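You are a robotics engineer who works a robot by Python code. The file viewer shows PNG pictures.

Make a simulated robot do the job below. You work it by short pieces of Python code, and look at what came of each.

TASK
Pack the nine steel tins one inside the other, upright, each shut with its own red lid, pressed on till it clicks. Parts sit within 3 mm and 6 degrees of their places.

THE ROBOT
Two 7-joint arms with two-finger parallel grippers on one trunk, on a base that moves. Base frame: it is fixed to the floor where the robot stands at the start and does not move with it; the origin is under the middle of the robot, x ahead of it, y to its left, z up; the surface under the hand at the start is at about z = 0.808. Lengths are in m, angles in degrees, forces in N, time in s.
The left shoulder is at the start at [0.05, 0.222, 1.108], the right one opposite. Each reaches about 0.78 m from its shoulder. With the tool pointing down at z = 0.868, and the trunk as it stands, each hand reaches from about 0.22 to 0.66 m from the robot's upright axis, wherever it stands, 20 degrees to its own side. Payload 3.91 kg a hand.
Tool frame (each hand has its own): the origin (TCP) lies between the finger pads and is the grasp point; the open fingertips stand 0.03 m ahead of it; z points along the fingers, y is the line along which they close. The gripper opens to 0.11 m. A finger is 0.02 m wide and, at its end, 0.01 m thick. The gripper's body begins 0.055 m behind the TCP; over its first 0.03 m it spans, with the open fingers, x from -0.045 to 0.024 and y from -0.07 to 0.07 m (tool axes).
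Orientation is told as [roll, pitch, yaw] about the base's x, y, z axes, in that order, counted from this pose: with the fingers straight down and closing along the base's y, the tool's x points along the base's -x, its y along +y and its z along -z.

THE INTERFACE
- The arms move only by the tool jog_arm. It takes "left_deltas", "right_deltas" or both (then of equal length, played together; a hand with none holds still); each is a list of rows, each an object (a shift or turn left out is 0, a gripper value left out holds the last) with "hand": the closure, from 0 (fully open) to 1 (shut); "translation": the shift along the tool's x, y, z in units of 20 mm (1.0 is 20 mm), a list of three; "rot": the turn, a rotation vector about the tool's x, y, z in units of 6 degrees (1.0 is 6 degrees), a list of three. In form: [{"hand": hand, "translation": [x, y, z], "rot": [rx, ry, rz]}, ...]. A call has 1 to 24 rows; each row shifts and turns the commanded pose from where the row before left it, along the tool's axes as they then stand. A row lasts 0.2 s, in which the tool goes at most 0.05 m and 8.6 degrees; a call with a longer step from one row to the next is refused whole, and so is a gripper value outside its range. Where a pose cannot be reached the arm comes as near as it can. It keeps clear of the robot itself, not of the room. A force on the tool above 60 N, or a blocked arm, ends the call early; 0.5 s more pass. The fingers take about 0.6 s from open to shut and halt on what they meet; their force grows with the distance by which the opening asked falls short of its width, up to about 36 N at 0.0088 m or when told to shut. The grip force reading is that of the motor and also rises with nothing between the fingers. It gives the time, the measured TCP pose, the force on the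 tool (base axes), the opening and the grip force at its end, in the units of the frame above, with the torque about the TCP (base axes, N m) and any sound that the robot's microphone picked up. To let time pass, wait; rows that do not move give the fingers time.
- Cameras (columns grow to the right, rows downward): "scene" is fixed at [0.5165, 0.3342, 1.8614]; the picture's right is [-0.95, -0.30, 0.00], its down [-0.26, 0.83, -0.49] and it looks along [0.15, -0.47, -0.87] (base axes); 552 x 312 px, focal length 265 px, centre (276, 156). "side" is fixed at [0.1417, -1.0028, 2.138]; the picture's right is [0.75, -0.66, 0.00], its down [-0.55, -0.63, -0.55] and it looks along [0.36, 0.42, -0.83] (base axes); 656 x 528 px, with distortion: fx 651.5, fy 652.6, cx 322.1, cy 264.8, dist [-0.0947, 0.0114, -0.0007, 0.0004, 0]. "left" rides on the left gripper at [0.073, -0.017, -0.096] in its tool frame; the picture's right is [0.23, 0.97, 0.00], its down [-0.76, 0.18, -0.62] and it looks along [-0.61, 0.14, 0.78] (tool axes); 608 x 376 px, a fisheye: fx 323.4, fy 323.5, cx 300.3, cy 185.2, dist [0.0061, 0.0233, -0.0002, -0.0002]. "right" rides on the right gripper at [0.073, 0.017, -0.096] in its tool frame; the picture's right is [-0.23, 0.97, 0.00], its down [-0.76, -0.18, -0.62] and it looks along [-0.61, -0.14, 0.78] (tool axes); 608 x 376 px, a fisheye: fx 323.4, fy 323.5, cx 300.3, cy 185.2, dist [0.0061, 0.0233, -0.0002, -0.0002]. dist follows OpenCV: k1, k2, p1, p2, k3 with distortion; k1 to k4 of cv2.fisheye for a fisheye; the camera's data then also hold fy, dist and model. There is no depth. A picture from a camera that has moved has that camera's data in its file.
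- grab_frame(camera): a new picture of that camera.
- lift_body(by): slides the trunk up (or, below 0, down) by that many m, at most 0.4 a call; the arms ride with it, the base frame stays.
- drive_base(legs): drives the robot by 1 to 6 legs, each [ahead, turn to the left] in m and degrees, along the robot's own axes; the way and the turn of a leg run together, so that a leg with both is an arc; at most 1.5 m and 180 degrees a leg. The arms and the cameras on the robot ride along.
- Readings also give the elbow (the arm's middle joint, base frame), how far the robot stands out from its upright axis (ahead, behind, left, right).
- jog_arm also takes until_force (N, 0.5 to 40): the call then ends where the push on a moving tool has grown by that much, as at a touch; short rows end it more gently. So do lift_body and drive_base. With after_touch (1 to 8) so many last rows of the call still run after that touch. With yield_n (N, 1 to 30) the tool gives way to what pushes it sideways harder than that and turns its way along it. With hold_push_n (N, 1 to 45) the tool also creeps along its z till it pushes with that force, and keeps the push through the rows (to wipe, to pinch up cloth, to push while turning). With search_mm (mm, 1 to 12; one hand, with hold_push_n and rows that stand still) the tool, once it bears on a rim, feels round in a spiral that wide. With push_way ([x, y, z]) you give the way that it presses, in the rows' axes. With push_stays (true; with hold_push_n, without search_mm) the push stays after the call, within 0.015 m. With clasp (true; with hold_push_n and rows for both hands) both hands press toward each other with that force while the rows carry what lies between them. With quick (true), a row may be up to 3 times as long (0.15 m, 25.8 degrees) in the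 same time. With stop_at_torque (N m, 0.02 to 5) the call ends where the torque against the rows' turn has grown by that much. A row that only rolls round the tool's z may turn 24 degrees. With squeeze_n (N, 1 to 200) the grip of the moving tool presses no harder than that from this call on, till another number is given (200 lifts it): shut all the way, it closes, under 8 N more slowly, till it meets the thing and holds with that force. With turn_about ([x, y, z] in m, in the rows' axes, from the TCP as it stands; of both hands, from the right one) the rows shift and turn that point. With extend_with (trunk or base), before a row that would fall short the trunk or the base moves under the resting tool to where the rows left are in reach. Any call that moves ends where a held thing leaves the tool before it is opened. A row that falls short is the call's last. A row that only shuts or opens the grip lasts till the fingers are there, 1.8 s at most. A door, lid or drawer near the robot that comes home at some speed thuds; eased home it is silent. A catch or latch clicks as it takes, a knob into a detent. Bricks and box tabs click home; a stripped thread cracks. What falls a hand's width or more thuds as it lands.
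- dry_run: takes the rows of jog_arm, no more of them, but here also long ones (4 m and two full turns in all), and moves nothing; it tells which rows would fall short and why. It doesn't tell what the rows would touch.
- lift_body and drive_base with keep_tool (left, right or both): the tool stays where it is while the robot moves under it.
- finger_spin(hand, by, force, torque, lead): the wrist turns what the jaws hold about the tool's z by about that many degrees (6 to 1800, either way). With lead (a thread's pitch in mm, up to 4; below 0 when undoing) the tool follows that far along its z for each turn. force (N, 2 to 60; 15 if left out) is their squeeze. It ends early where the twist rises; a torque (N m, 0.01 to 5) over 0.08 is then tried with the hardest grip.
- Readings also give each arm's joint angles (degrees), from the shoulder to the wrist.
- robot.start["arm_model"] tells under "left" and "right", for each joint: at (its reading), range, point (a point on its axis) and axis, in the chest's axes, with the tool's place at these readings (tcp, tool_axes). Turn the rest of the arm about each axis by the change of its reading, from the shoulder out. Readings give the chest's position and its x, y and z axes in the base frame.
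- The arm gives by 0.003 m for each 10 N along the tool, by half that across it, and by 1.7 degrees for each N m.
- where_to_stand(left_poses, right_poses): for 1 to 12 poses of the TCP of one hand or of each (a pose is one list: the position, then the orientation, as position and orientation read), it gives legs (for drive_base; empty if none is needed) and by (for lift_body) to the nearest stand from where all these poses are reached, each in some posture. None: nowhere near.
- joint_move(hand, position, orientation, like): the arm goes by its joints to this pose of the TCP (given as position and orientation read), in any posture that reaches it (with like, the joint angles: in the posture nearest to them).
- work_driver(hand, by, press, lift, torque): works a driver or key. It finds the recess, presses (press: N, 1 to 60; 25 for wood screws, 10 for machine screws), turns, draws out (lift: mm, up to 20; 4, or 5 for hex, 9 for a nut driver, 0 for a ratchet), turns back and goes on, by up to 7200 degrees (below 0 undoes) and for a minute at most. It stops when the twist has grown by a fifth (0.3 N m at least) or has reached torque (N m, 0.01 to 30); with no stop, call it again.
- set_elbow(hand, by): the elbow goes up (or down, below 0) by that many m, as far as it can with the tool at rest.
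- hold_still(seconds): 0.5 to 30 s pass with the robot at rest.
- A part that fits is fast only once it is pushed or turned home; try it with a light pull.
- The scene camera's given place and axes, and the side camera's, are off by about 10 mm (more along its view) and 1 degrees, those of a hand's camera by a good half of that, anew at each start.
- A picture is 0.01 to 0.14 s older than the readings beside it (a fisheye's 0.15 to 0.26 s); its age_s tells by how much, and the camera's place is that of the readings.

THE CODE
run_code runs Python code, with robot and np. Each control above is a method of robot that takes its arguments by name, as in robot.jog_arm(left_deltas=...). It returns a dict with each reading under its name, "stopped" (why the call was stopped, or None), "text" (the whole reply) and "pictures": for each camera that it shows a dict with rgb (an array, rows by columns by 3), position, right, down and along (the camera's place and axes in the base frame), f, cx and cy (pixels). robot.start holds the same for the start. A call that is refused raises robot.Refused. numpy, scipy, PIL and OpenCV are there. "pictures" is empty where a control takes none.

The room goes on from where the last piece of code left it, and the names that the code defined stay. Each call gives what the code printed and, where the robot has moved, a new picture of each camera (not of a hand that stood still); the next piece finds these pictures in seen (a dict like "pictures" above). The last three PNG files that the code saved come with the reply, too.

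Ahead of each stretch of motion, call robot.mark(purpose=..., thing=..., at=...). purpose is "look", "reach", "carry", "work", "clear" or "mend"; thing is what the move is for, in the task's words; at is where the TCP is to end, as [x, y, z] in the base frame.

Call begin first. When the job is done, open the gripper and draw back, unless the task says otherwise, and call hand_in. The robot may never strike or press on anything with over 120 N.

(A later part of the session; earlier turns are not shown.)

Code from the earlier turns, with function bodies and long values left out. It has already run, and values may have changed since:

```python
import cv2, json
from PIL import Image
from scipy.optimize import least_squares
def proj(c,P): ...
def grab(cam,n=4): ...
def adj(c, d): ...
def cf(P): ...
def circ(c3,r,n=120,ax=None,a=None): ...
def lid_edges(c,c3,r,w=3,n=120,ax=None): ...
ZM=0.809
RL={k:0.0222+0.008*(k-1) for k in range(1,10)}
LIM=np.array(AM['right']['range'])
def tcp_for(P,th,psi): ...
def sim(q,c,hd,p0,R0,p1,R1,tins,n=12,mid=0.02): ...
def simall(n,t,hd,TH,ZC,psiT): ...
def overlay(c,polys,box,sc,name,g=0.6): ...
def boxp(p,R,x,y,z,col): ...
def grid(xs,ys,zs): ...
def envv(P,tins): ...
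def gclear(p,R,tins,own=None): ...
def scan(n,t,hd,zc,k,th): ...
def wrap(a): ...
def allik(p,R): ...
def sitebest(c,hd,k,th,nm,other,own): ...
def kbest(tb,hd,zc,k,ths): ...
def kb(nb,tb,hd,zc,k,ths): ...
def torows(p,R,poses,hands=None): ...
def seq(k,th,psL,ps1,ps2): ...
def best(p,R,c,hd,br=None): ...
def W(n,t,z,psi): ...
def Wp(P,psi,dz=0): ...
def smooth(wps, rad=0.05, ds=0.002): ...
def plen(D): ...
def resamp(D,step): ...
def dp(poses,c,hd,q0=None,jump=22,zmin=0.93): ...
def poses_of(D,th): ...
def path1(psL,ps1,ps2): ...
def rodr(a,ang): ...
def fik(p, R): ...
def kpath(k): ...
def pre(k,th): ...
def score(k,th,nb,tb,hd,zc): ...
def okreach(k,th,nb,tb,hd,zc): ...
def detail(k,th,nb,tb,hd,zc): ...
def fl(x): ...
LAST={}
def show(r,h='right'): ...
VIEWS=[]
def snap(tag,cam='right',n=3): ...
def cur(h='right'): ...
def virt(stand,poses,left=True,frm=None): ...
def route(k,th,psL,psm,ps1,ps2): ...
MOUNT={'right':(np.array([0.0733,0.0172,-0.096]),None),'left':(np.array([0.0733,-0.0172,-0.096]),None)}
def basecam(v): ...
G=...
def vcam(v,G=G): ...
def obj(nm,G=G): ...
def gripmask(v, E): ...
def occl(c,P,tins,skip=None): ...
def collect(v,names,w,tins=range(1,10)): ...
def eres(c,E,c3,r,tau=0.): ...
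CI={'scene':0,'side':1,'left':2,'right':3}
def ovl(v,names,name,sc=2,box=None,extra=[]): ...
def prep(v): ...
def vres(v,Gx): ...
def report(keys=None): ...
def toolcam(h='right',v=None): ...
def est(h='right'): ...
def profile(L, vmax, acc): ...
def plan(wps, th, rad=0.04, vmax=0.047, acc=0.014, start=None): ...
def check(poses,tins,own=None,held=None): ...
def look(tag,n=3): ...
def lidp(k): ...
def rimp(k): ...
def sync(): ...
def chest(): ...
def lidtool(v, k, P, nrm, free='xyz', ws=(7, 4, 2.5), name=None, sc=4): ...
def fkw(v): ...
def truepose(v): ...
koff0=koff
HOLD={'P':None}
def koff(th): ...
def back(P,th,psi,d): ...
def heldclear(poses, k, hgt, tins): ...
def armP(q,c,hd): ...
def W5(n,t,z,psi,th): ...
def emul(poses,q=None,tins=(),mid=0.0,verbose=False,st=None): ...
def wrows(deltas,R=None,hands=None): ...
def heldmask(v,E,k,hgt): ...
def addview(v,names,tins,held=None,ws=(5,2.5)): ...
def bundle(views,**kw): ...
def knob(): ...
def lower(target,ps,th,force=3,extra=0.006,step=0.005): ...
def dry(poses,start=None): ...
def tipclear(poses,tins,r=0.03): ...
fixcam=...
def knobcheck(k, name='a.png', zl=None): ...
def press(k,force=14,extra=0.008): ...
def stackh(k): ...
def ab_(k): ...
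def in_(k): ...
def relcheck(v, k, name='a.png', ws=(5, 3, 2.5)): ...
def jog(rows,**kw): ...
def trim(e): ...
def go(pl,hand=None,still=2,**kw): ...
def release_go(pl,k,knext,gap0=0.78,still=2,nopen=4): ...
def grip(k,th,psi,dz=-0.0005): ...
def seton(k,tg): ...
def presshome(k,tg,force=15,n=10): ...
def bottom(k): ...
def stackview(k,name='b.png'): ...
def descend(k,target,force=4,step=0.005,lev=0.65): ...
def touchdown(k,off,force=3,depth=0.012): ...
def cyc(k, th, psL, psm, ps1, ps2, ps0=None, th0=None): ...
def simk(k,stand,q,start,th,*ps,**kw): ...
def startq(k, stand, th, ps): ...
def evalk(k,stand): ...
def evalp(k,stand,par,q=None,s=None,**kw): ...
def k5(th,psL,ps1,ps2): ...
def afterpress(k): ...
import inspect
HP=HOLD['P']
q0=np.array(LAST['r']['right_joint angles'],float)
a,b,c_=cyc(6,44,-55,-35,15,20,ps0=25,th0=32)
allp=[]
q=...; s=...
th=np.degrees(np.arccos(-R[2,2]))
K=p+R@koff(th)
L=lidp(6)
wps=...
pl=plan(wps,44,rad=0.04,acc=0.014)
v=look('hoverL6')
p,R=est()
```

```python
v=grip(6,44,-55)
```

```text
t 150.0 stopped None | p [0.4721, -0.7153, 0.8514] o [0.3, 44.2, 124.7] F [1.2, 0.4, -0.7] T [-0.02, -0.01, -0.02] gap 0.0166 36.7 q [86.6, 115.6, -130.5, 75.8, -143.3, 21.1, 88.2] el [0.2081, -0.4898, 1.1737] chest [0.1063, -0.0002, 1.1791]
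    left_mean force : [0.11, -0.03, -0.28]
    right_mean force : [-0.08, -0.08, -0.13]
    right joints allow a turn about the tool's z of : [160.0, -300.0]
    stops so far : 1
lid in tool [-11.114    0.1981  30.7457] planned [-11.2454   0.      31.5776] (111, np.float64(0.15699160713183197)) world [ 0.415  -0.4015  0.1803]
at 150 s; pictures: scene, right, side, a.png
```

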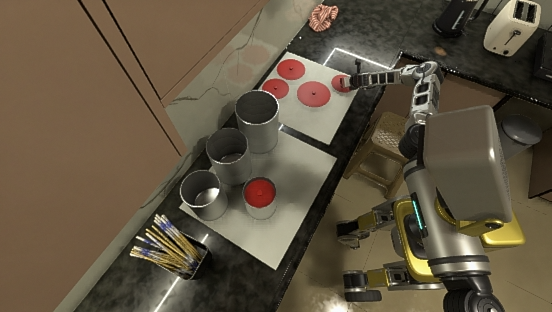

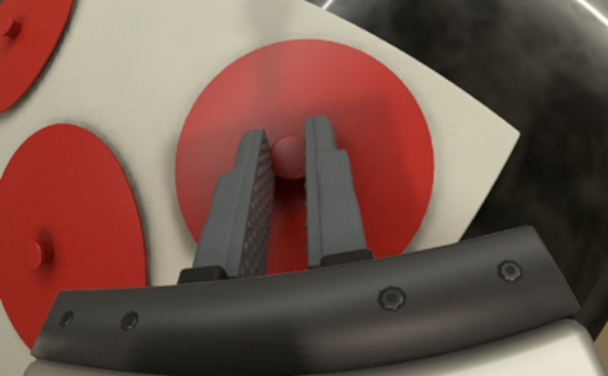

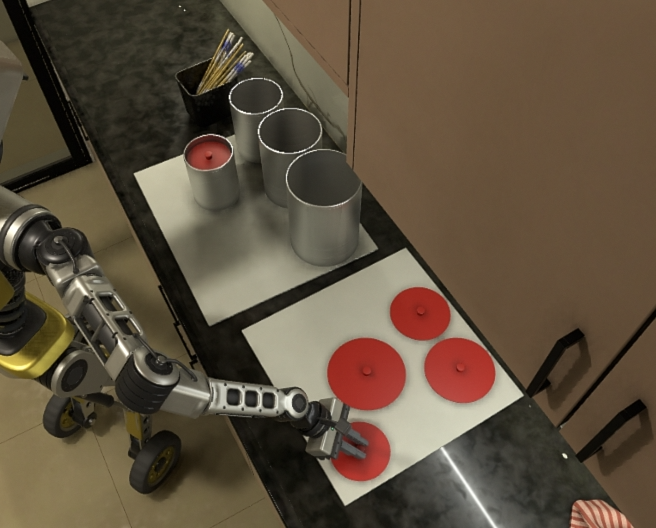

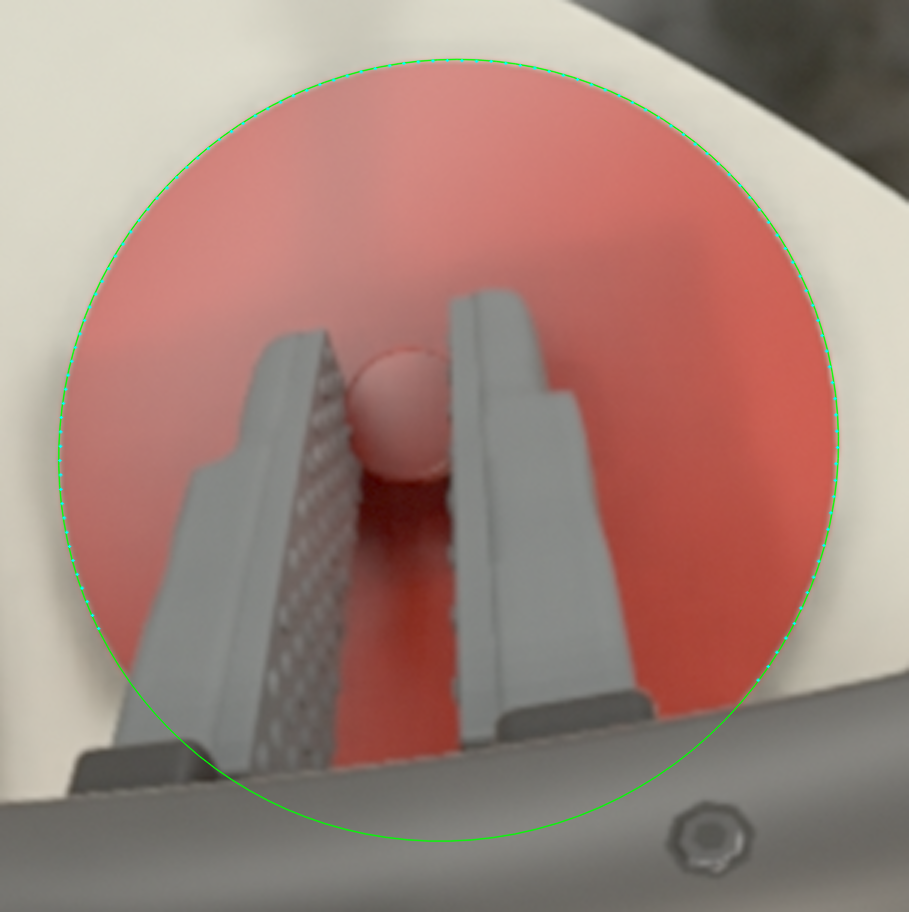

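```python
r=LAST['r']
for k_,v_ in r.items():
    if k_ not in('pictures','text'): print(k_,':',v_)
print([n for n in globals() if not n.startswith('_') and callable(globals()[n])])
```

```text
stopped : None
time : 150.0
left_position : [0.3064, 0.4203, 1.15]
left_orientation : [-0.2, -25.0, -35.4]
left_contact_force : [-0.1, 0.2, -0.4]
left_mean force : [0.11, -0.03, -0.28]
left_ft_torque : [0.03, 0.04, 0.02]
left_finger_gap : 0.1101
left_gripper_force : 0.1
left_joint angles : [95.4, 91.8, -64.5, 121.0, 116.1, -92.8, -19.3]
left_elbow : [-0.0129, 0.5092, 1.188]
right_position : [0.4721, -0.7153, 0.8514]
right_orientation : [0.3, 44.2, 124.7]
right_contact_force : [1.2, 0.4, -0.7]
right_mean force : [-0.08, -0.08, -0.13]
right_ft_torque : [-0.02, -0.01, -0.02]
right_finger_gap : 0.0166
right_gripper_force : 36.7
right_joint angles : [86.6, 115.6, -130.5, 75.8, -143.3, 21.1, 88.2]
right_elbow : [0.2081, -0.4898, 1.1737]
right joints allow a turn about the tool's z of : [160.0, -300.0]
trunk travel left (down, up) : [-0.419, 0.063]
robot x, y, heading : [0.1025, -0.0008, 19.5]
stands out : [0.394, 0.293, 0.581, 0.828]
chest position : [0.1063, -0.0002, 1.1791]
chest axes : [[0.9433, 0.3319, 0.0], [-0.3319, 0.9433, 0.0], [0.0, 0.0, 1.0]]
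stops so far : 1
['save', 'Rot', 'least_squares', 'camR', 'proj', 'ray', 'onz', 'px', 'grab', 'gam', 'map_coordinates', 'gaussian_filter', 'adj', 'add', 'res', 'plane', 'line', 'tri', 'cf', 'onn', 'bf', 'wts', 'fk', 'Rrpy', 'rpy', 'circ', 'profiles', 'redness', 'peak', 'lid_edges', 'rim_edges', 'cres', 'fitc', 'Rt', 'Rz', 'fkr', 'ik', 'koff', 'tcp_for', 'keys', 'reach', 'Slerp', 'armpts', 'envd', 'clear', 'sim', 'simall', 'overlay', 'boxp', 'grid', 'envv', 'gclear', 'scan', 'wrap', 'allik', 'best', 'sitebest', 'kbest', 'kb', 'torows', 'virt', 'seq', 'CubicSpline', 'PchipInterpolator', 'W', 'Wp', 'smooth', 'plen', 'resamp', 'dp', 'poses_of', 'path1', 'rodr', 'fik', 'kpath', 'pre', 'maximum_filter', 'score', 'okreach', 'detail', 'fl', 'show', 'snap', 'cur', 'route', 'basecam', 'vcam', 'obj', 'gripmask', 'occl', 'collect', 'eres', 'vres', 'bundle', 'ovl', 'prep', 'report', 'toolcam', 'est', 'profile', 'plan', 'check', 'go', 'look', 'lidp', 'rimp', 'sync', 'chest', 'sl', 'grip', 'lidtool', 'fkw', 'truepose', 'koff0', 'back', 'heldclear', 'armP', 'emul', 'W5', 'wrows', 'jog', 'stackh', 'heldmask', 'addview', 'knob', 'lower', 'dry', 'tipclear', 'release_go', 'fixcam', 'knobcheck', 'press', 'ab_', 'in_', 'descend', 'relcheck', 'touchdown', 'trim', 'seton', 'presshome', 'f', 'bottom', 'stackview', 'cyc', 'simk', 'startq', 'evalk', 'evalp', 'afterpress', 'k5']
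at 150 s; pictures: none, as the robot has not moved
```

```python
tg=rimp(6)+[0,0,0.0025]
robot.mark(purpose='carry',thing='lid of tin 6 (from the smallest)',at=fl(tcp_for(tg+[0,0,0.012],44,15)[0]))
K=knob(); pl=plan([Wp(K,-55,0.03),W5(.63,-.56,.905,-54,44)],44,rad=0.03,acc=0.016)
print(len(pl[1]),heldclear(pl[1],6,0.012,range(6,10)))
go(pl,still=0)
r=robot.drive_base(legs=[[-0.005,7]]); show(r); LAST['view']=None; print(r['robot x, y, heading'],cf(chest()[0]),cf(knob()))
```

```text
5 (0.351, 9, 4)
t 151.5 stopped None | p [0.4904, -0.6692, 0.9354] o [-0.1, 43.8, 126.2] F [0.5, -0.4, -0.5] T [0.0, -0.03, -0.02] gap 0.0166 36.4 q [72.0, 123.5, -106.0, 94.1, -133.5, 33.8, 78.3] el [0.1802, -0.485, 1.2211] chest [0.1063, -0.0003, 1.1791]
    right joints allow a turn about the tool's z of : [160.0, -310.0]
    stops so far : 1
t 152.5 stopped None | p [0.5665, -0.6192, 0.9353] o [-0.2, 43.8, 133.1] F [-0.6, 0.0, -1.0] T [0.01, -0.04, 0.0] gap 0.0166 36.1 q [72.1, 123.5, -106.1, 94.1, -133.6, 33.8, 78.4] el [0.2333, -0.4732, 1.219] chest [0.1014, -0.003, 1.1795]
    stops so far : 1
[0.1016, -0.0012, 26.2] [0.0998 0.0184 1.1795] [ 0.6948 -0.494   0.9054]
at 153 s; pictures: scene, right, left, side
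```

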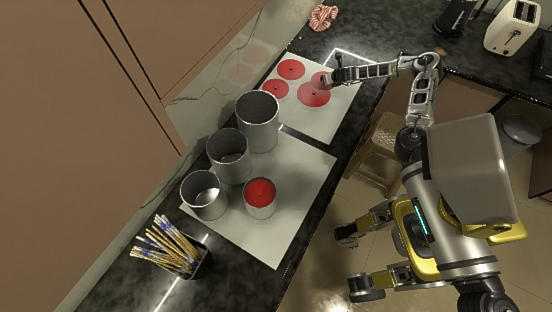

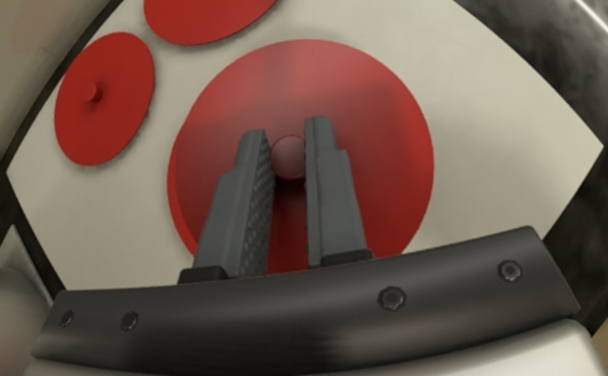

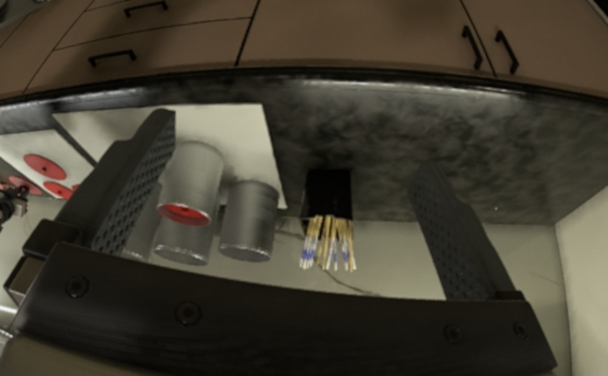

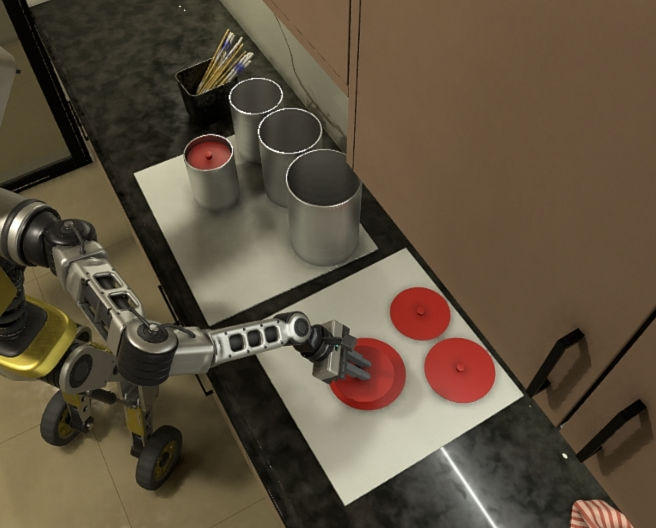

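```python
v=look('afterturn6'); 
o=lidtool(v,6,HOLD['P'],HOLD['up'],'xyz'); print('slip',(o[0]-HOLD['P'])*1000,o[2:])
c=basecam(v) ; 
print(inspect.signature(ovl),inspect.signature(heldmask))
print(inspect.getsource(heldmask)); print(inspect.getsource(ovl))
wps=[W5(.645,-.24,.965,-40,44),W5(.635,-.02,1.005,-14,44),np.r_[tg[:2],tg[2]+0.042,15],Wp(tg,15,0.012)]
pl=plan(wps,44,rad=0.04,acc=0.013)
print(len(pl[1]),check(pl[1],range(6,10),6),heldclear(pl[1][:-4],6,0.012,range(6,10)),heldclear(pl[1],6,0.012,range(7,10)),dry(pl[1]))
print(emul(pl[1],None,range(6,10)))
for P_,R_ in pl[1][-8:]: print((P_+R_@koff(31)-tg).round(4))
```

```text
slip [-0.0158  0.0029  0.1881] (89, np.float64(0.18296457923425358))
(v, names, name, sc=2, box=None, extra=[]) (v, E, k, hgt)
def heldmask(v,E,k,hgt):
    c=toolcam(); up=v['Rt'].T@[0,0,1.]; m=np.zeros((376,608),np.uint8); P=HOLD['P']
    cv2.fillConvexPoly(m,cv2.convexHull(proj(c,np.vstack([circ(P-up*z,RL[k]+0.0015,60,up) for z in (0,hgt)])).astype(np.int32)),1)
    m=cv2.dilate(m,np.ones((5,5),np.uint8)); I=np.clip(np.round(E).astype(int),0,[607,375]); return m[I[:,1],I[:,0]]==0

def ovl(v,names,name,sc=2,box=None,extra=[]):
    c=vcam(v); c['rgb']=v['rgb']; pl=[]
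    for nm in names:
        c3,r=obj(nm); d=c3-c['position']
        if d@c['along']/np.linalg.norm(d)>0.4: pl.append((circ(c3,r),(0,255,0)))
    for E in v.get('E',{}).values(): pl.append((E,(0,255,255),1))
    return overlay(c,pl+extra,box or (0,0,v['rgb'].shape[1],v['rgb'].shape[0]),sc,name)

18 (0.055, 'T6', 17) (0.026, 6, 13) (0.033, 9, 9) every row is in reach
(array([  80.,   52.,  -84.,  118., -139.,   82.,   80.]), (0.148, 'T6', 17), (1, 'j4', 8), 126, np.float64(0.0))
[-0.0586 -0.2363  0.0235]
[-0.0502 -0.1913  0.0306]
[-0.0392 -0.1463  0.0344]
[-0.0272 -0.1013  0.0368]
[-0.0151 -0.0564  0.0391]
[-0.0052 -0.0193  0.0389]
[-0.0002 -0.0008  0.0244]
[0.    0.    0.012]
at 153 s; pictures: scene, side
```

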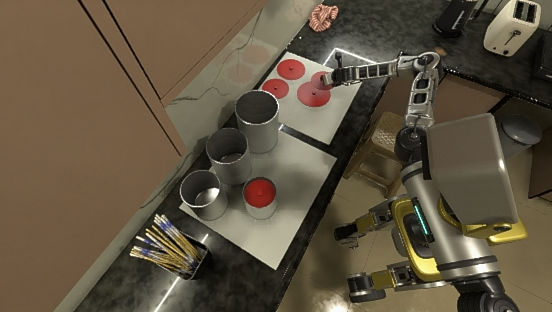

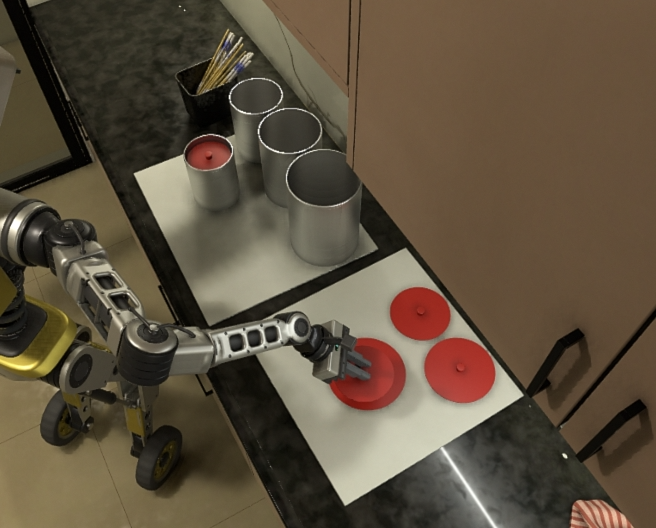

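```python
addview(v,['L7','L8'],range(6,10),held=(6,0.012),ws=(7,4,2.5)); ovl(v,['L7','L8','L9'],'a.png')
for a1,a2,t2 in ((-40,-14,44),(-45,-25,44),(-48,-32,44),(-45,-25,40),(-45,-20,38)):
    wps=[W5(.65,-.24,.965,a1,t2),W5(.635,-.02,1.005,a2,t2),np.r_[tg[:2],tg[2]+0.042,15],Wp(tg,15,0.012)]
    pl=plan(wps,44,rad=0.04,acc=0.013)
    print(a1,a2,t2,len(pl[1]),heldclear(pl[1],6,0.012,range(7,10)),emul(pl[1],None,range(6,10)))
```

```text
afterturn6 {'L7': 120, 'L8': 44} [-2.   0.3  0.2 -1.9 -1.8 -4.1] 0.2
L7 [ 806.89 -579.3 ] [0.37 0.34]
L8 [ 769.76 -738.41] [0.42 0.39]
-40 -14 44 18 (0.031, 9, 9) (array([  80.,   52.,  -84.,  118., -139.,   82.,   80.]), (0.148, 'T6', 17), (1, 'j4', 9), 126, np.float64(0.0))
-45 -25 44 19 (0.031, 9, 9) (array([  82.,   52.,  -86.,  118., -139.,   82.,   81.]), (0.148, 'T6', 18), (4, 'j4', 8), 126, np.float64(0.0))
-48 -32 44 19 (0.031, 9, 9) (array([  82.,   52.,  -87.,  118., -139.,   81.,   81.]), (0.148, 'T6', 18), (3, 'j6', 11), 125, np.float64(0.0))
-45 -25 40 19 (0.031, 9, 9) (array([  79.,   52.,  -83.,  118., -140.,   83.,   80.]), (0.148, 'T6', 18), (5, 'j4', 9), 125, np.float64(0.0))
-45 -20 38 18 (0.031, 9, 9) (array([  78.,   52.,  -82.,  118., -140.,   83.,   79.]), (0.148, 'T6', 17), (6, 'j4', 8), 125, np.float64(0.0))
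at 153 s; pictures: a.png
```

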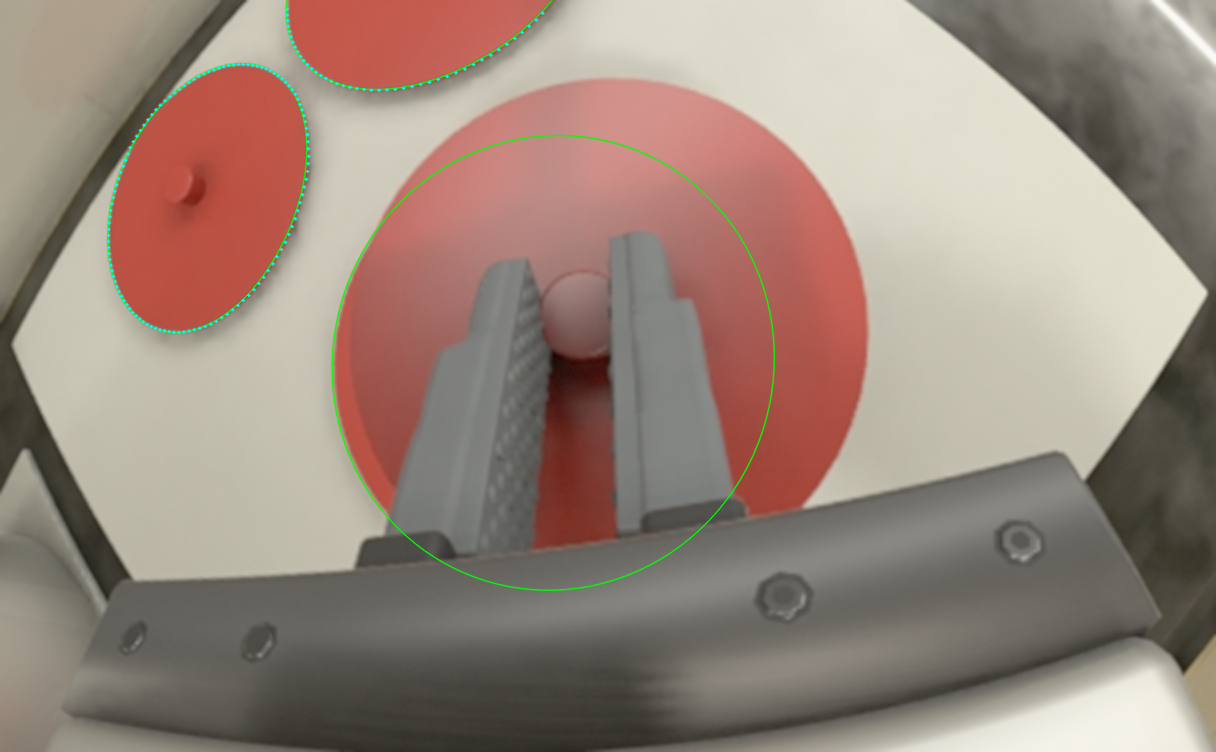

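```python
p,R=cur(); print(p,est()[0]); print(v['position'],p+R@MOUNT['right'][0])
g=robot.grab_frame(camera='right'); print(g['text']); print({k:x for k,x in g['pictures']['right'].items() if k!='rgb'})
```

```text
[ 0.5665 -0.6192  0.9353] [ 0.5663 -0.619   0.9348]
[ 0.544  -0.6209  1.0542] [ 0.5445 -0.6213  1.0553]
taken
{'position': array([ 0.544 , -0.6209,  1.0542]), 'right': array([-0.8211, -0.5476, -0.1608]), 'down': array([-0.5427,  0.8364, -0.0773]), 'along': array([ 0.1769,  0.0238, -0.984 ]), 'f': 323.4, 'cx': 300.3, 'cy': 185.2, 'fy': 323.5, 'dist': array([ 0.0061,  0.0233, -0.0002, -0.0002]), 'model': 'fisheye', 'age_s': 0.217}
at 153 s; pictures: none, as the robot has not moved
```

```python
def viewshift(v,names):
    c=adj(basecam(v),G[v['cam']]); out={}
    for nm in names:
        if nm not in v['E']: continue
        c3,r=obj(nm); E=v['E'][nm]
        so=least_squares(lambda x:eres(c,E,c3+np.r_[x,0],r),np.zeros(2),loss='soft_l1',x_scale=1e-3); out[nm]=(so.x*1000).round(1)
    return out
for vv in VIEWS:
    if vv.get('E') and vv['cam']=='right': print(vv['tag'],viewshift(vv,list(vv['E'])))
K=knob(); out=[]
for nm in ('side','scene'):
    c=fixcam(nm,grab(nm,6)); pl_=[(circ(K,RL[6]),(0,255,255)),(circ(*obj('L9')),(0,255,0)),(circ(*obj('L8')),(0,255,0))]
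    uv=proj(c,circ(K,RL[6]+0.03)); m=uv.mean(0); h=int(np.ptp(uv,axis=0).max()/2)+1; b=(int(m[0])-h,int(m[1])-h,int(m[0])+h,int(m[1])+h)
    out.append(cv2.resize(overlay(c,pl_,b,max(1,int(round(700/(2*h)))),None),(700,700)))
Image.fromarray(np.hstack(out)).save('b.png')
```

```text
ready {'L1': array([-0.7, -6.4]), 'L2': array([ 0.6, -7.9]), 'L5': array([ 0.8, -5.4]), 'L6': array([-1.1, -1.8]), 'L9': array([-0.7, -4.9])}
stop1 {'L1': array([ 0. , -0.3]), 'L2': array([-0.3, -0.6]), 'L3': array([-0.3, -0.4]), 'L5': array([ 1.3, -1.2]), 'L6': array([0.7, 0.3]), 'L7': array([-0.3,  0. ]), 'L9': array([0.5, 0.5])}
overL1 {'L1': array([-0.9, -3.3]), 'L2': array([-0.9, -3.8]), 'L3': array([-1.4, -3.8]), 'L5': array([-0.3, -3.6]), 'L7': array([-1.6, -3.6]), 'L9': array([-0.8, -2.5])}
start {'L1': array([ 0.3, -1.3]), 'L2': array([ 0.8, -1.2]), 'L3': array([ 0.4, -1.1]), 'L5': array([ 0.7, -0.8]), 'L6': array([ 1.1, -0.3]), 'L7': array([ 1. , -1.3]), 'L8': array([ 0.9, -2.7]), 'L9': array([ 0.3, -1.1]), 'T1': array([ 1.7, -0.4]), 'T3': array([ 1.6, -0.3]), 'T4': array([ 1.4, -0.9]), 'T5': array([ 0.1, -0.4]), 'T6': array([1.9, 0.3])}
preL1 {'L1': array([-0.2, -0.1]), 'L2': array([-0.4, -0.3]), 'L3': array([-0.4, -0.3]), 'L9': array([ 0.3, -0.1])}
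gripL1 {'L2': array([0.1, 0.7]), 'L3': array([0.1, 0.6]), 'L9': array([0.1, 0.5])}
preT1 {'T1': array([0.1, 0.6]), 'T3': array([0.3, 0.6])}
preT2 {'T2': array([ 0.6, -0.6]), 'T4': array([ 0.4, -0.6]), 'T6': array([ 0.1, -0.9])}
preL2 {'L2': array([-0.3,  0.1]), 'L3': array([-0.1, -0.1]), 'L9': array([-0.2,  0.5])}
preL3 {'L3': array([0.2, 0.7]), 'L7': array([0.7, 0.9])}
abT4 {'T5': array([-0.7,  0. ]), 'T6': array([-0.8,  0.5]), 'L5': array([-0.5,  0.6])}
preL4 {'L4': array([0.4, 0.7]), 'L8': array([-0.4,  0.8]), 'L9': array([-0.7, -0.3])}
preL5 {'L5': array([ 0.3, -0.4]), 'L9': array([ 0.3, -0.6])}
abT6 {'T8': array([0.6, 0.1])}
hoverL6 {'L6': array([0.4, 0.4]), 'L8': array([-0.8,  0.1]), 'L9': array([-0.3,  0.3])}
afterturn6 {'L7': array([-2.4, -3.2]), 'L8': array([-3.1, -2.8])}
at 153 s; pictures: b.png
```

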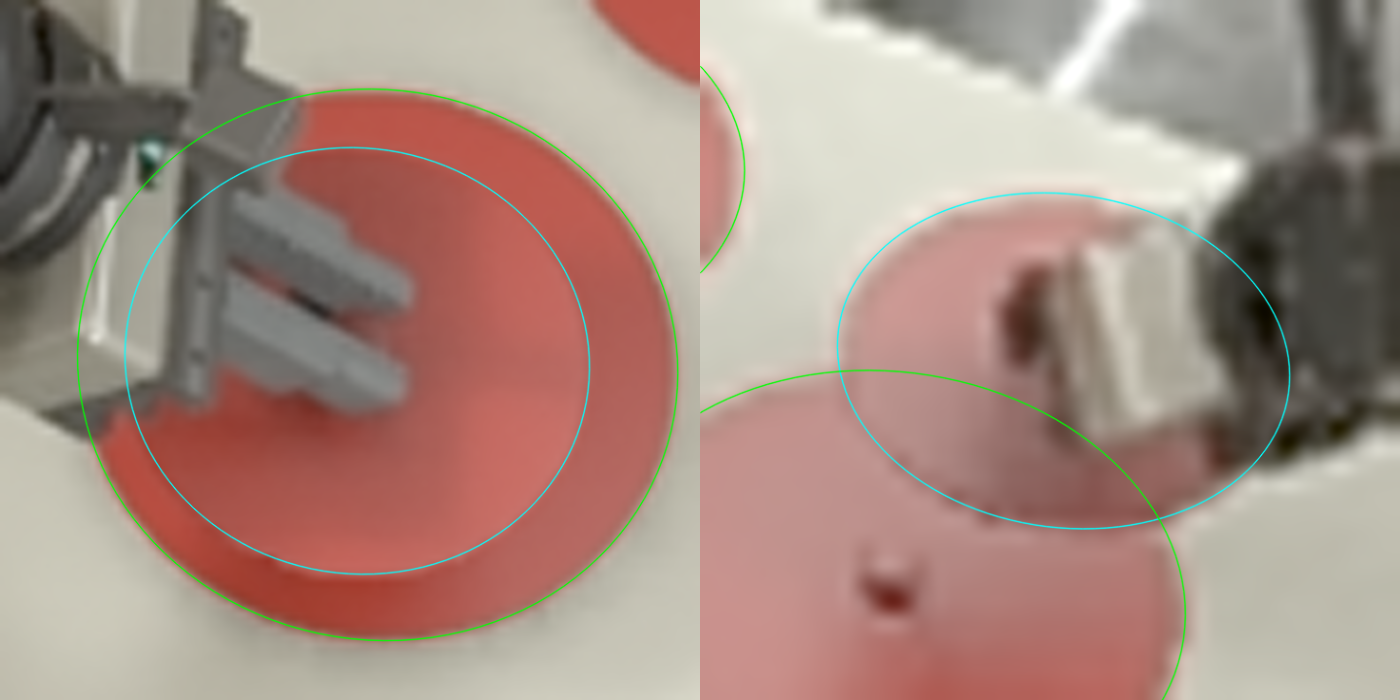

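```python
v['E']={}; SD=bundle(VIEWS,it=3); sync(); tg=rimp(6)+[0,0,0.0025]
wps=[W5(.65,-.24,.965,-45,41),W5(.635,-.02,1.005,-23,41),np.r_[tg[:2],tg[2]+0.042,15],Wp(tg,15,0.012)]
pl=plan(wps,44.2,rad=0.04,acc=0.011)
print(len(pl[1]),check(pl[1],range(6,10),6),heldclear(pl[1],6,0.012,range(7,10)),emul(pl[1],None,range(6,10)))
robot.mark(purpose='carry',thing='lid of tin 6 (from the smallest)',at=fl(pl[1][-1][0]))
go(pl)
v=look('hoverT6'); print('hover',(knob()-tg)*1000)
o=lidtool(v,6,HOLD['P'],HOLD['up'],'xyz'); print('slip',(o[0]-HOLD['P'])*1000,o[2:])
addview(v,['T7','T8','T9'],range(6,10),held=(6,0.012),ws=(7,4,2.5)); ovl(v,['T6','T7','T8','T9'],'a.png'); print(viewshift(v,list(v['E'])))
K=knob(); out=[]
for nm in ('side','scene'):
    c=fixcam(nm,grab(nm,6)); pl_=[(circ(K,RL[6]),(0,255,255)),(circ(*obj('T6')),(0,255,0))]
    uv=proj(c,circ(K,RL[6]+0.02)); m=uv.mean(0); h=int(np.ptp(uv,axis=0).max()/2)+1; b=(int(m[0])-h,int(m[1])-h,int(m[0])+h,int(m[1])+h)
    out.append(cv2.resize(overlay(c,pl_,b,max(1,int(round(700/(2*h)))),None),(700,700)))
Image.fromarray(np.hstack(out)).save('b.png')
```

```text
19 (0.055, 'T6', 18) (0.032, 9, 9) (array([  80.,   52.,  -84.,  118., -140.,   83.,   80.]), (0.148, 'T6', 18), (5, 'j4', 8), 125, np.float64(0.0))
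t 156.8 stopped None | p [0.6535, 0.0321, 1.0146] o [-0.4, 44.4, -165.3] F [-0.4, -0.6, -0.6] T [0.02, -0.01, 0.05] gap 0.0166 35.8 q [78.9, 52.0, -82.7, 118.8, -140.2, 82.6, 79.9] el [0.5192, -0.2926, 1.1443] chest [0.1013, -0.0027, 1.1793]
    left_mean force : [-0.13, 0.07, 0.56]
    right_mean force : [0.06, 0.18, -0.56]
    right joints allow a turn about the tool's z of : [120.0, -280.0]
    stops so far : 1
hover [-0.775  -0.0406 11.8494]
slip [0.0763 0.1224 0.2542] (111, np.float64(0.291270988475124))
Traceback (most recent call last):
  File "code99", line 9, in <module>
    addview(v,['T7','T8','T9'],range(6,10),held=(6,0.012),ws=(7,4,2.5)); ovl(v,['T6','T7','T8','T9'],'a.png'); print(viewshift(v,list(v['E'])))
    ~~~~~~~^^^^^^^^^^^^^^^^^^^^^^^^^^^^^^^^^^^^^^^^^^^^^^^^^^^^^^^^^^^^
  File "code49", line 12, in addview
    print(v['tag'],{k:len(e) for k,e in v['E'].items()},(G['v%d'%id(v)]*1000).round(1),round(np.sqrt(np.median(vres(v,G)**2)),2))
                                                         ~^^^^^^^^^^^^^
KeyError: 'v139818188947648'
at 157 s; pictures: scene, right, side
```

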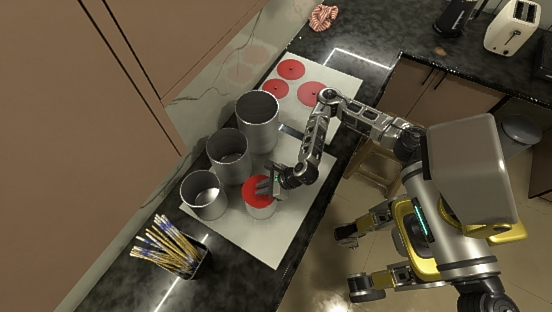

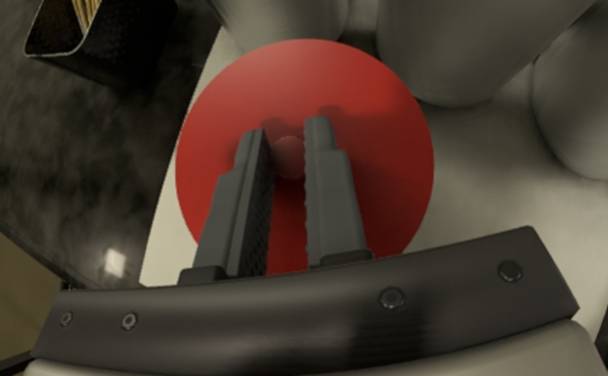

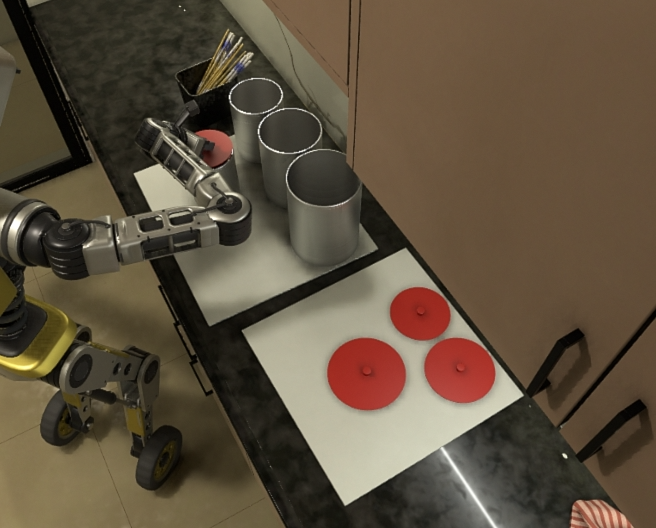

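```python
def heldfix(k,name='b.png',K=None,extra=[]):
    K=knob() if K is None else K; out=[]; cs={}
    for nm in ('side','scene'):
        c=fixcam(nm,grab(nm,8)); P=K.copy()
        for w in (3,2):
            E=lid_edges(c,P,RL[k],w,120)
            if len(E)<8: break
            so=least_squares(lambda x:eres(c,E,P+np.r_[x,0],RL[k],G['lz'][1])-G['bias'][CI[nm]],np.zeros(2),loss='cauchy',f_scale=0.3,x_scale=1e-3); P=P+np.r_[so.x,0]
        print(nm,len(E),'seen - reading',((P-K)*1000).round(1),'seen - tin',((P-rimp(k))[:2]*1000).round(1))
        pl_=[(circ(K,RL[k]),(0,255,255)),(circ(*obj('T%d'%k)),(0,255,0)),(E,(255,255,0),1)]+extra
        uv=proj(c,circ(K,RL[k]+0.025)); m=uv.mean(0); h=int(np.ptp(uv,axis=0).max()/2)+1; b=(int(m[0])-h,int(m[1])-h,int(m[0])+h,int(m[1])+h)
        out.append(cv2.resize(overlay(c,pl_,b,max(1,int(round(700/(2*h)))),None),(700,700)))
    Image.fromarray(np.hstack(out)).save(name)
heldfix(6)
c=vcam(v); c['rgb']=v['rgb']
overlay(c,[(circ(np.r_[G['T%d'%j],ZM],obj('T%d'%j)[1]+0.0005),(0,255,0)) for j in (7,8,9)],(0,0,608,376),2,'a.png',g=0.6)
```

```text
side 50 seen - reading [1.2 2.8 0. ] seen - tin [0.4 2.8]
scene 91 seen - reading [1.3 0.4 0. ] seen - tin [0.5 0.4]
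at 157 s; pictures: b.png, a.png
```

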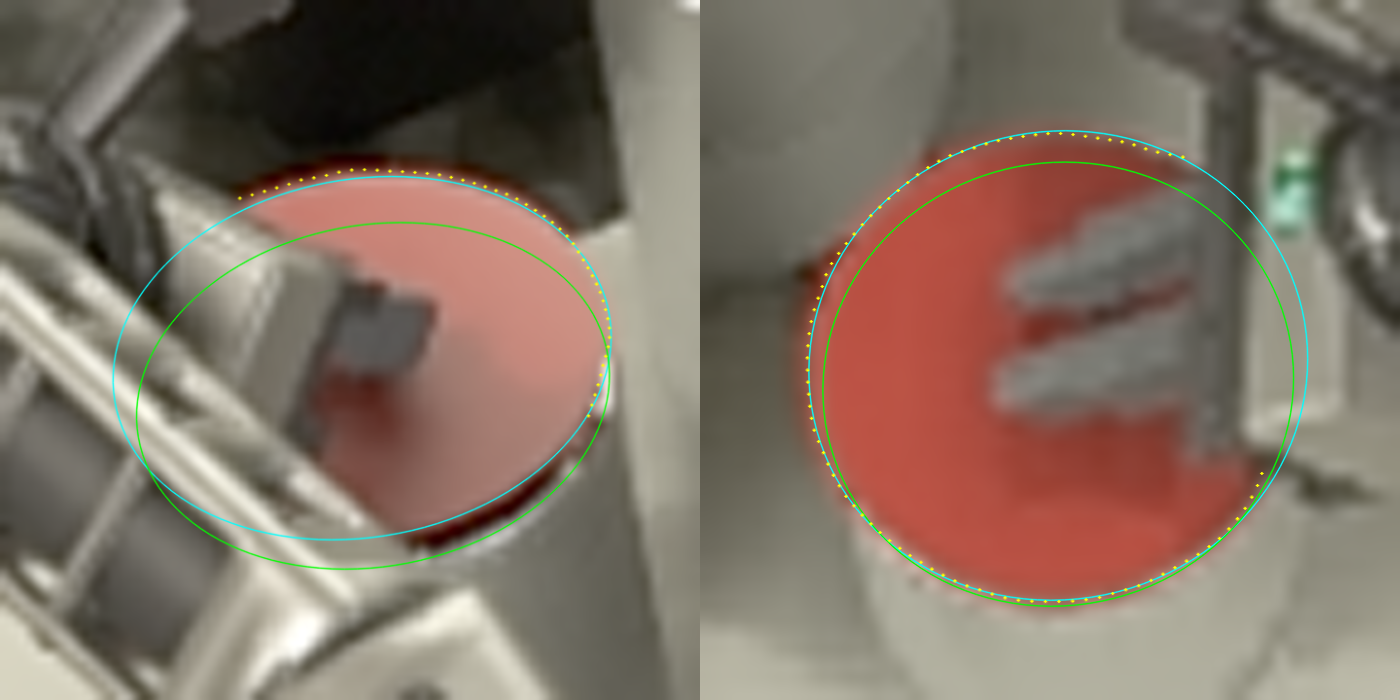

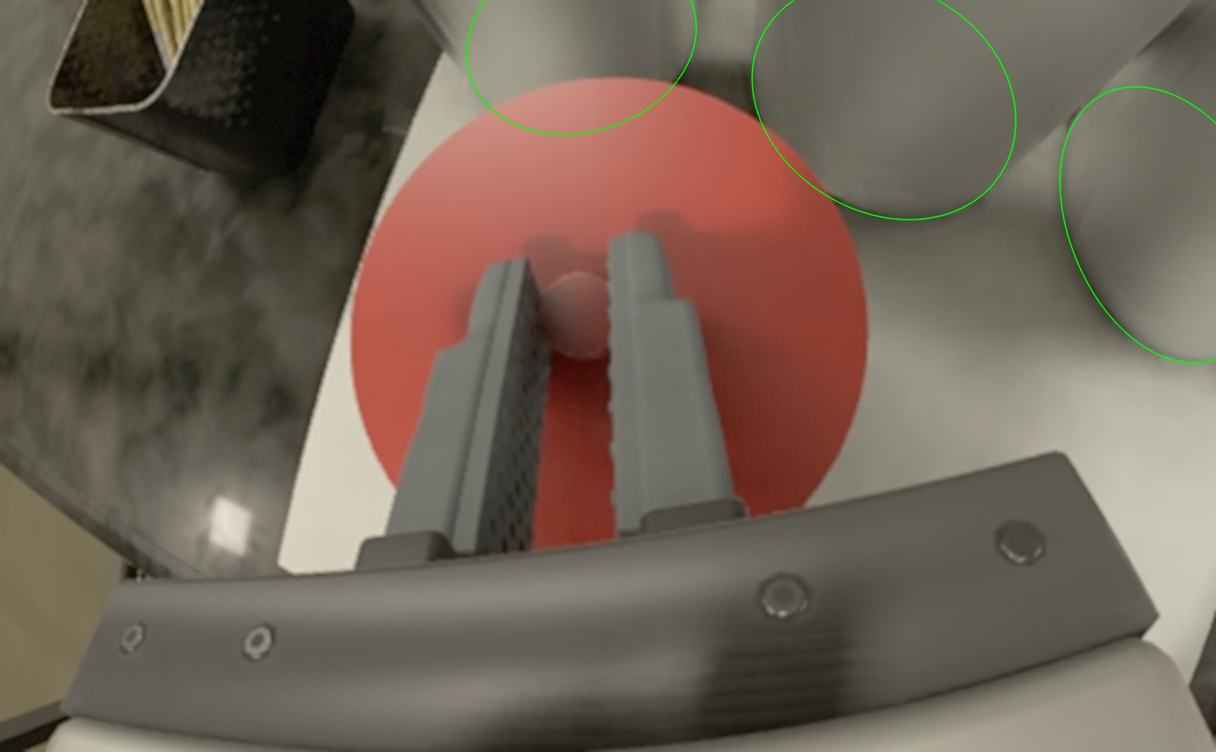

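```python
e=seton(6,tg)
if e[2]<0.003:
    r=presshome(6,tg)
```

```text
hover error [  0.775    0.0406 -11.8494] level 0.517390415113745
t 159.3 stopped stopped in row 10 (right hand): the force on the tool changed by as much as was asked; the commanded pose now lies on the row's line, as far along as the tool got | p [0.6537, 0.031, 1.0042] o [-0.3, 44.3, -165.3] F [-0.4, -0.4, 0.9] T [-0.06, -0.01, -0.02] gap 0.0166 36.5 q [77.5, 52.0, -83.2, 118.5, -141.7, 81.8, 80.5] el [0.5171, -0.2926, 1.1419] chest [0.1013, -0.0028, 1.1792]
    right joints allow a turn about the tool's z of : [120.0, -280.0]
    stops so far : 1
    stopped in row 10 (right hand) : the force on the tool changed by as much as was asked; the commanded pose now lies on the row's line, as far along as the tool got
touch: lid - seat [-0.3817 -0.9869  1.1132] None
t 161.5 stopped stopped in row 9 (right hand): the force on the tool changed by as much as was asked; the commanded pose now lies on the row's line, as far along as the tool got | p [0.6549, 0.0314, 1.0032] o [-0.4, 44.9, -165.4] F [-0.7, 0.7, 2.0] T [0.02, -0.11, 0.07] gap 0.0166 36.9 q [76.9, 52.0, -83.2, 118.7, -143.0, 81.7, 80.9] el [0.5199, -0.2923, 1.1353] chest [0.1011, -0.0028, 1.1791]
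    right joints allow a turn about the tool's z of : [120.0, -280.0]
    heard : snap
    stops so far : 1
    stopped in row 9 (right hand) : the force on the tool changed by as much as was asked; the commanded pose now lies on the row's line, as far along as the tool got
press: lid - seat [ 0.1694 -0.5297  0.0194] heard snap
at 162 s; pictures: scene, right, side
```

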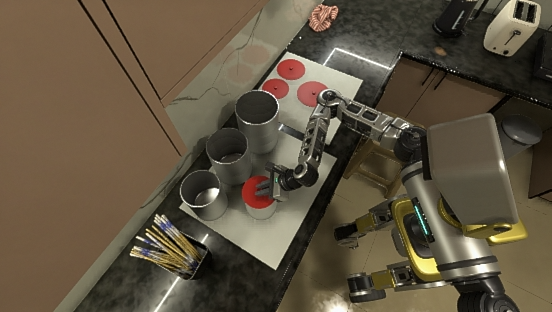

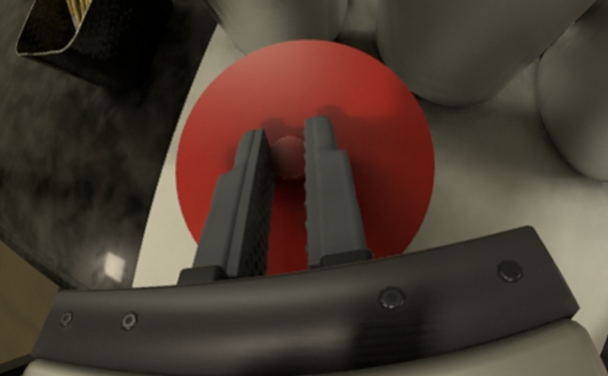

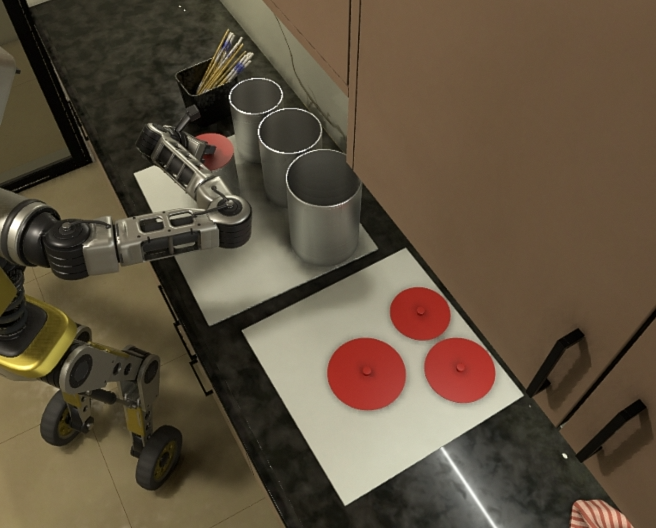

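```python
th=afterpress(6); print('th',th)
K=knob(); ab=ab_(6)+[0,0,0.005]; print(K,ab,cf(K),cf(ab))
wps=[np.r_[K[:2],ab[2]+0.022,16],W(.735,.24,ab[2]+0.022,18),Wp(ab,20,0.02),Wp(ab,20)]
pl=plan(wps,th,acc=0.009,vmax=0.036)
print(len(pl[1]),check(pl[1],range(7,10),7),heldclear(pl[1],6,stackh(6)+0.006,range(8,10)),heldclear(pl[1][:-3],6,stackh(6)+0.006,[7]),emul(pl[1],None,range(7,10)),dry(pl[1]))
for ps in (10,15,20,25,30,35):
    P_=[tcp_for(in_(6),th,ps)]; print(ps,check(P_,range(7,10),7),emul(pl[1]+P_*3,None,range(7,10)))
```

```text
lid fit (array([-0.0111,  0.0001,  0.0306]), array([ 0.7071, -0.0136, -0.7069]), 110, np.float64(0.16882954337519615)) grip up [ 0.6973  0.004  -0.7168] press up [ 0.7072 -0.0037 -0.707 ]
th 44.6073324578067
[0.6674 0.0353 0.9728] [0.8654 0.0955 1.1726] [0.6451 0.1747 0.9728] [0.826  0.2752 1.1726]
15 (0.058, 'cabL', 12) (0.029, 8, 10) (0.027, 7, 11) (array([ 100.,   23.,  -72.,   46., -120.,   72.,   28.]), (0.074, 'cabL', 12), (17, 'j6', 6), 52, np.float64(0.0)) every row is in reach
10 (0.022, 'T7', 0) (array([  82.,   25.,  -80.,   55., -135.,   61.,   54.]), (0.074, 'cabL', 12), (17, 'j6', 6), 52, np.float64(0.0))
15 (0.022, 'T7', 0) (array([  81.,   27.,  -79.,   56., -132.,   58.,   48.]), (0.074, 'cabL', 12), (17, 'j6', 6), 52, np.float64(0.0))
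20 (0.022, 'T7', 0) (array([  80.,   29.,  -78.,   57., -129.,   56.,   42.]), (0.074, 'cabL', 12), (17, 'j6', 6), 52, np.float64(0.0))
25 (0.017, 'T8', 0) (array([  79.,   30.,  -76.,   57., -126.,   53.,   35.]), (0.074, 'cabL', 12), (17, 'j6', 6), 52, np.float64(0.0))
30 (0.014, 'T8', 0) (array([  79.,   31.,  -75.,   57., -121.,   51.,   26.]), (0.074, 'cabL', 12), (17, 'j6', 6), 52, np.float64(0.0))
35 (0.012, 'T8', 0) (array([  78.,   32.,  -73.,   56., -117.,   50.,   18.]), (0.074, 'cabL', 12), (17, 'j6', 6), 52, np.float64(0.0))
at 162 s; pictures: scene, side
```

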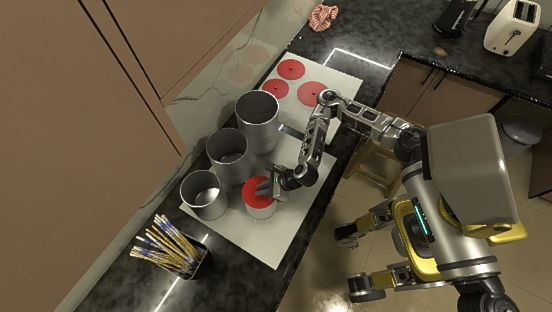

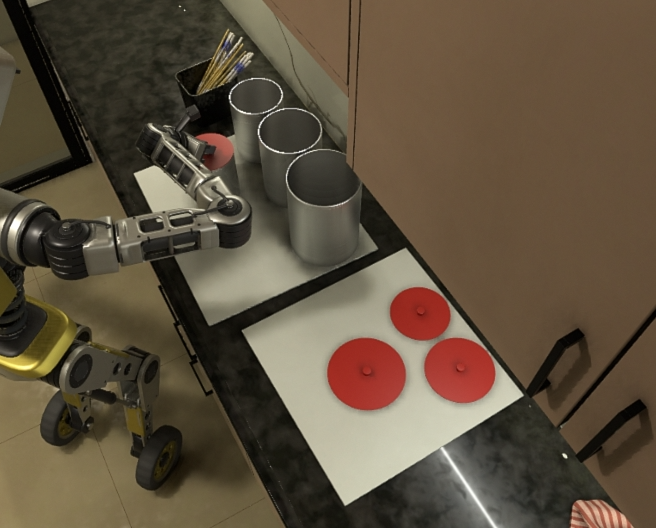

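```python
wps=[np.r_[K[:2],ab[2]+0.022,16],W(.735,.24,ab[2]+0.022,17),Wp(ab,17,0.02),Wp(ab,17)]
pl=plan(wps,th,acc=0.009,vmax=0.036)
robot.mark(purpose='carry',thing='tin 6, shut, into tin 7',at=fl(tcp_for(in_(6),th,17)[0]))
go(pl,still=3)
v=look('abT7'); print('knob-ab',(knob()-ab_(6))*1000,'bottom - rim7',(bottom(6)-rimp(7))*1000)
o=lidtool(v,6,HOLD['P'],HOLD['up'],'xyzt'); print('lid fit',(o[0]-HOLD['P'])*1000,o[1],HOLD['up'],o[2:])
stackview(6)
```

```text
t 165.9 stopped None | p [0.8524, 0.0964, 1.2009] o [0.3, 43.6, -162.8] F [0.4, -1.0, -8.3] T [-0.03, 0.12, 0.01] gap 0.0166 36.6 q [100.0, 20.3, -71.8, 42.8, -122.0, 73.8, 30.4] el [0.5323, -0.1288, 1.2336] chest [0.102, -0.0012, 1.1795]
    left_mean force : [-0.01, -0.07, -0.04]
    right_mean force : [-0.11, -0.25, -7.7]
    right joints allow a turn about the tool's z of : [150.0, -200.0]
    stops so far : 1
knob-ab [-0.2553  4.5751  1.8056] bottom - rim7 [-2.7975  3.0251  9.8327]
lid fit [ 0.4822  0.0357 -0.1938] [ 0.7064  0.001  -0.7079] [ 0.7022  0.     -0.7119] (99, np.float64(0.275189249783162))
at 166 s; pictures: scene, right, side, b.png
```

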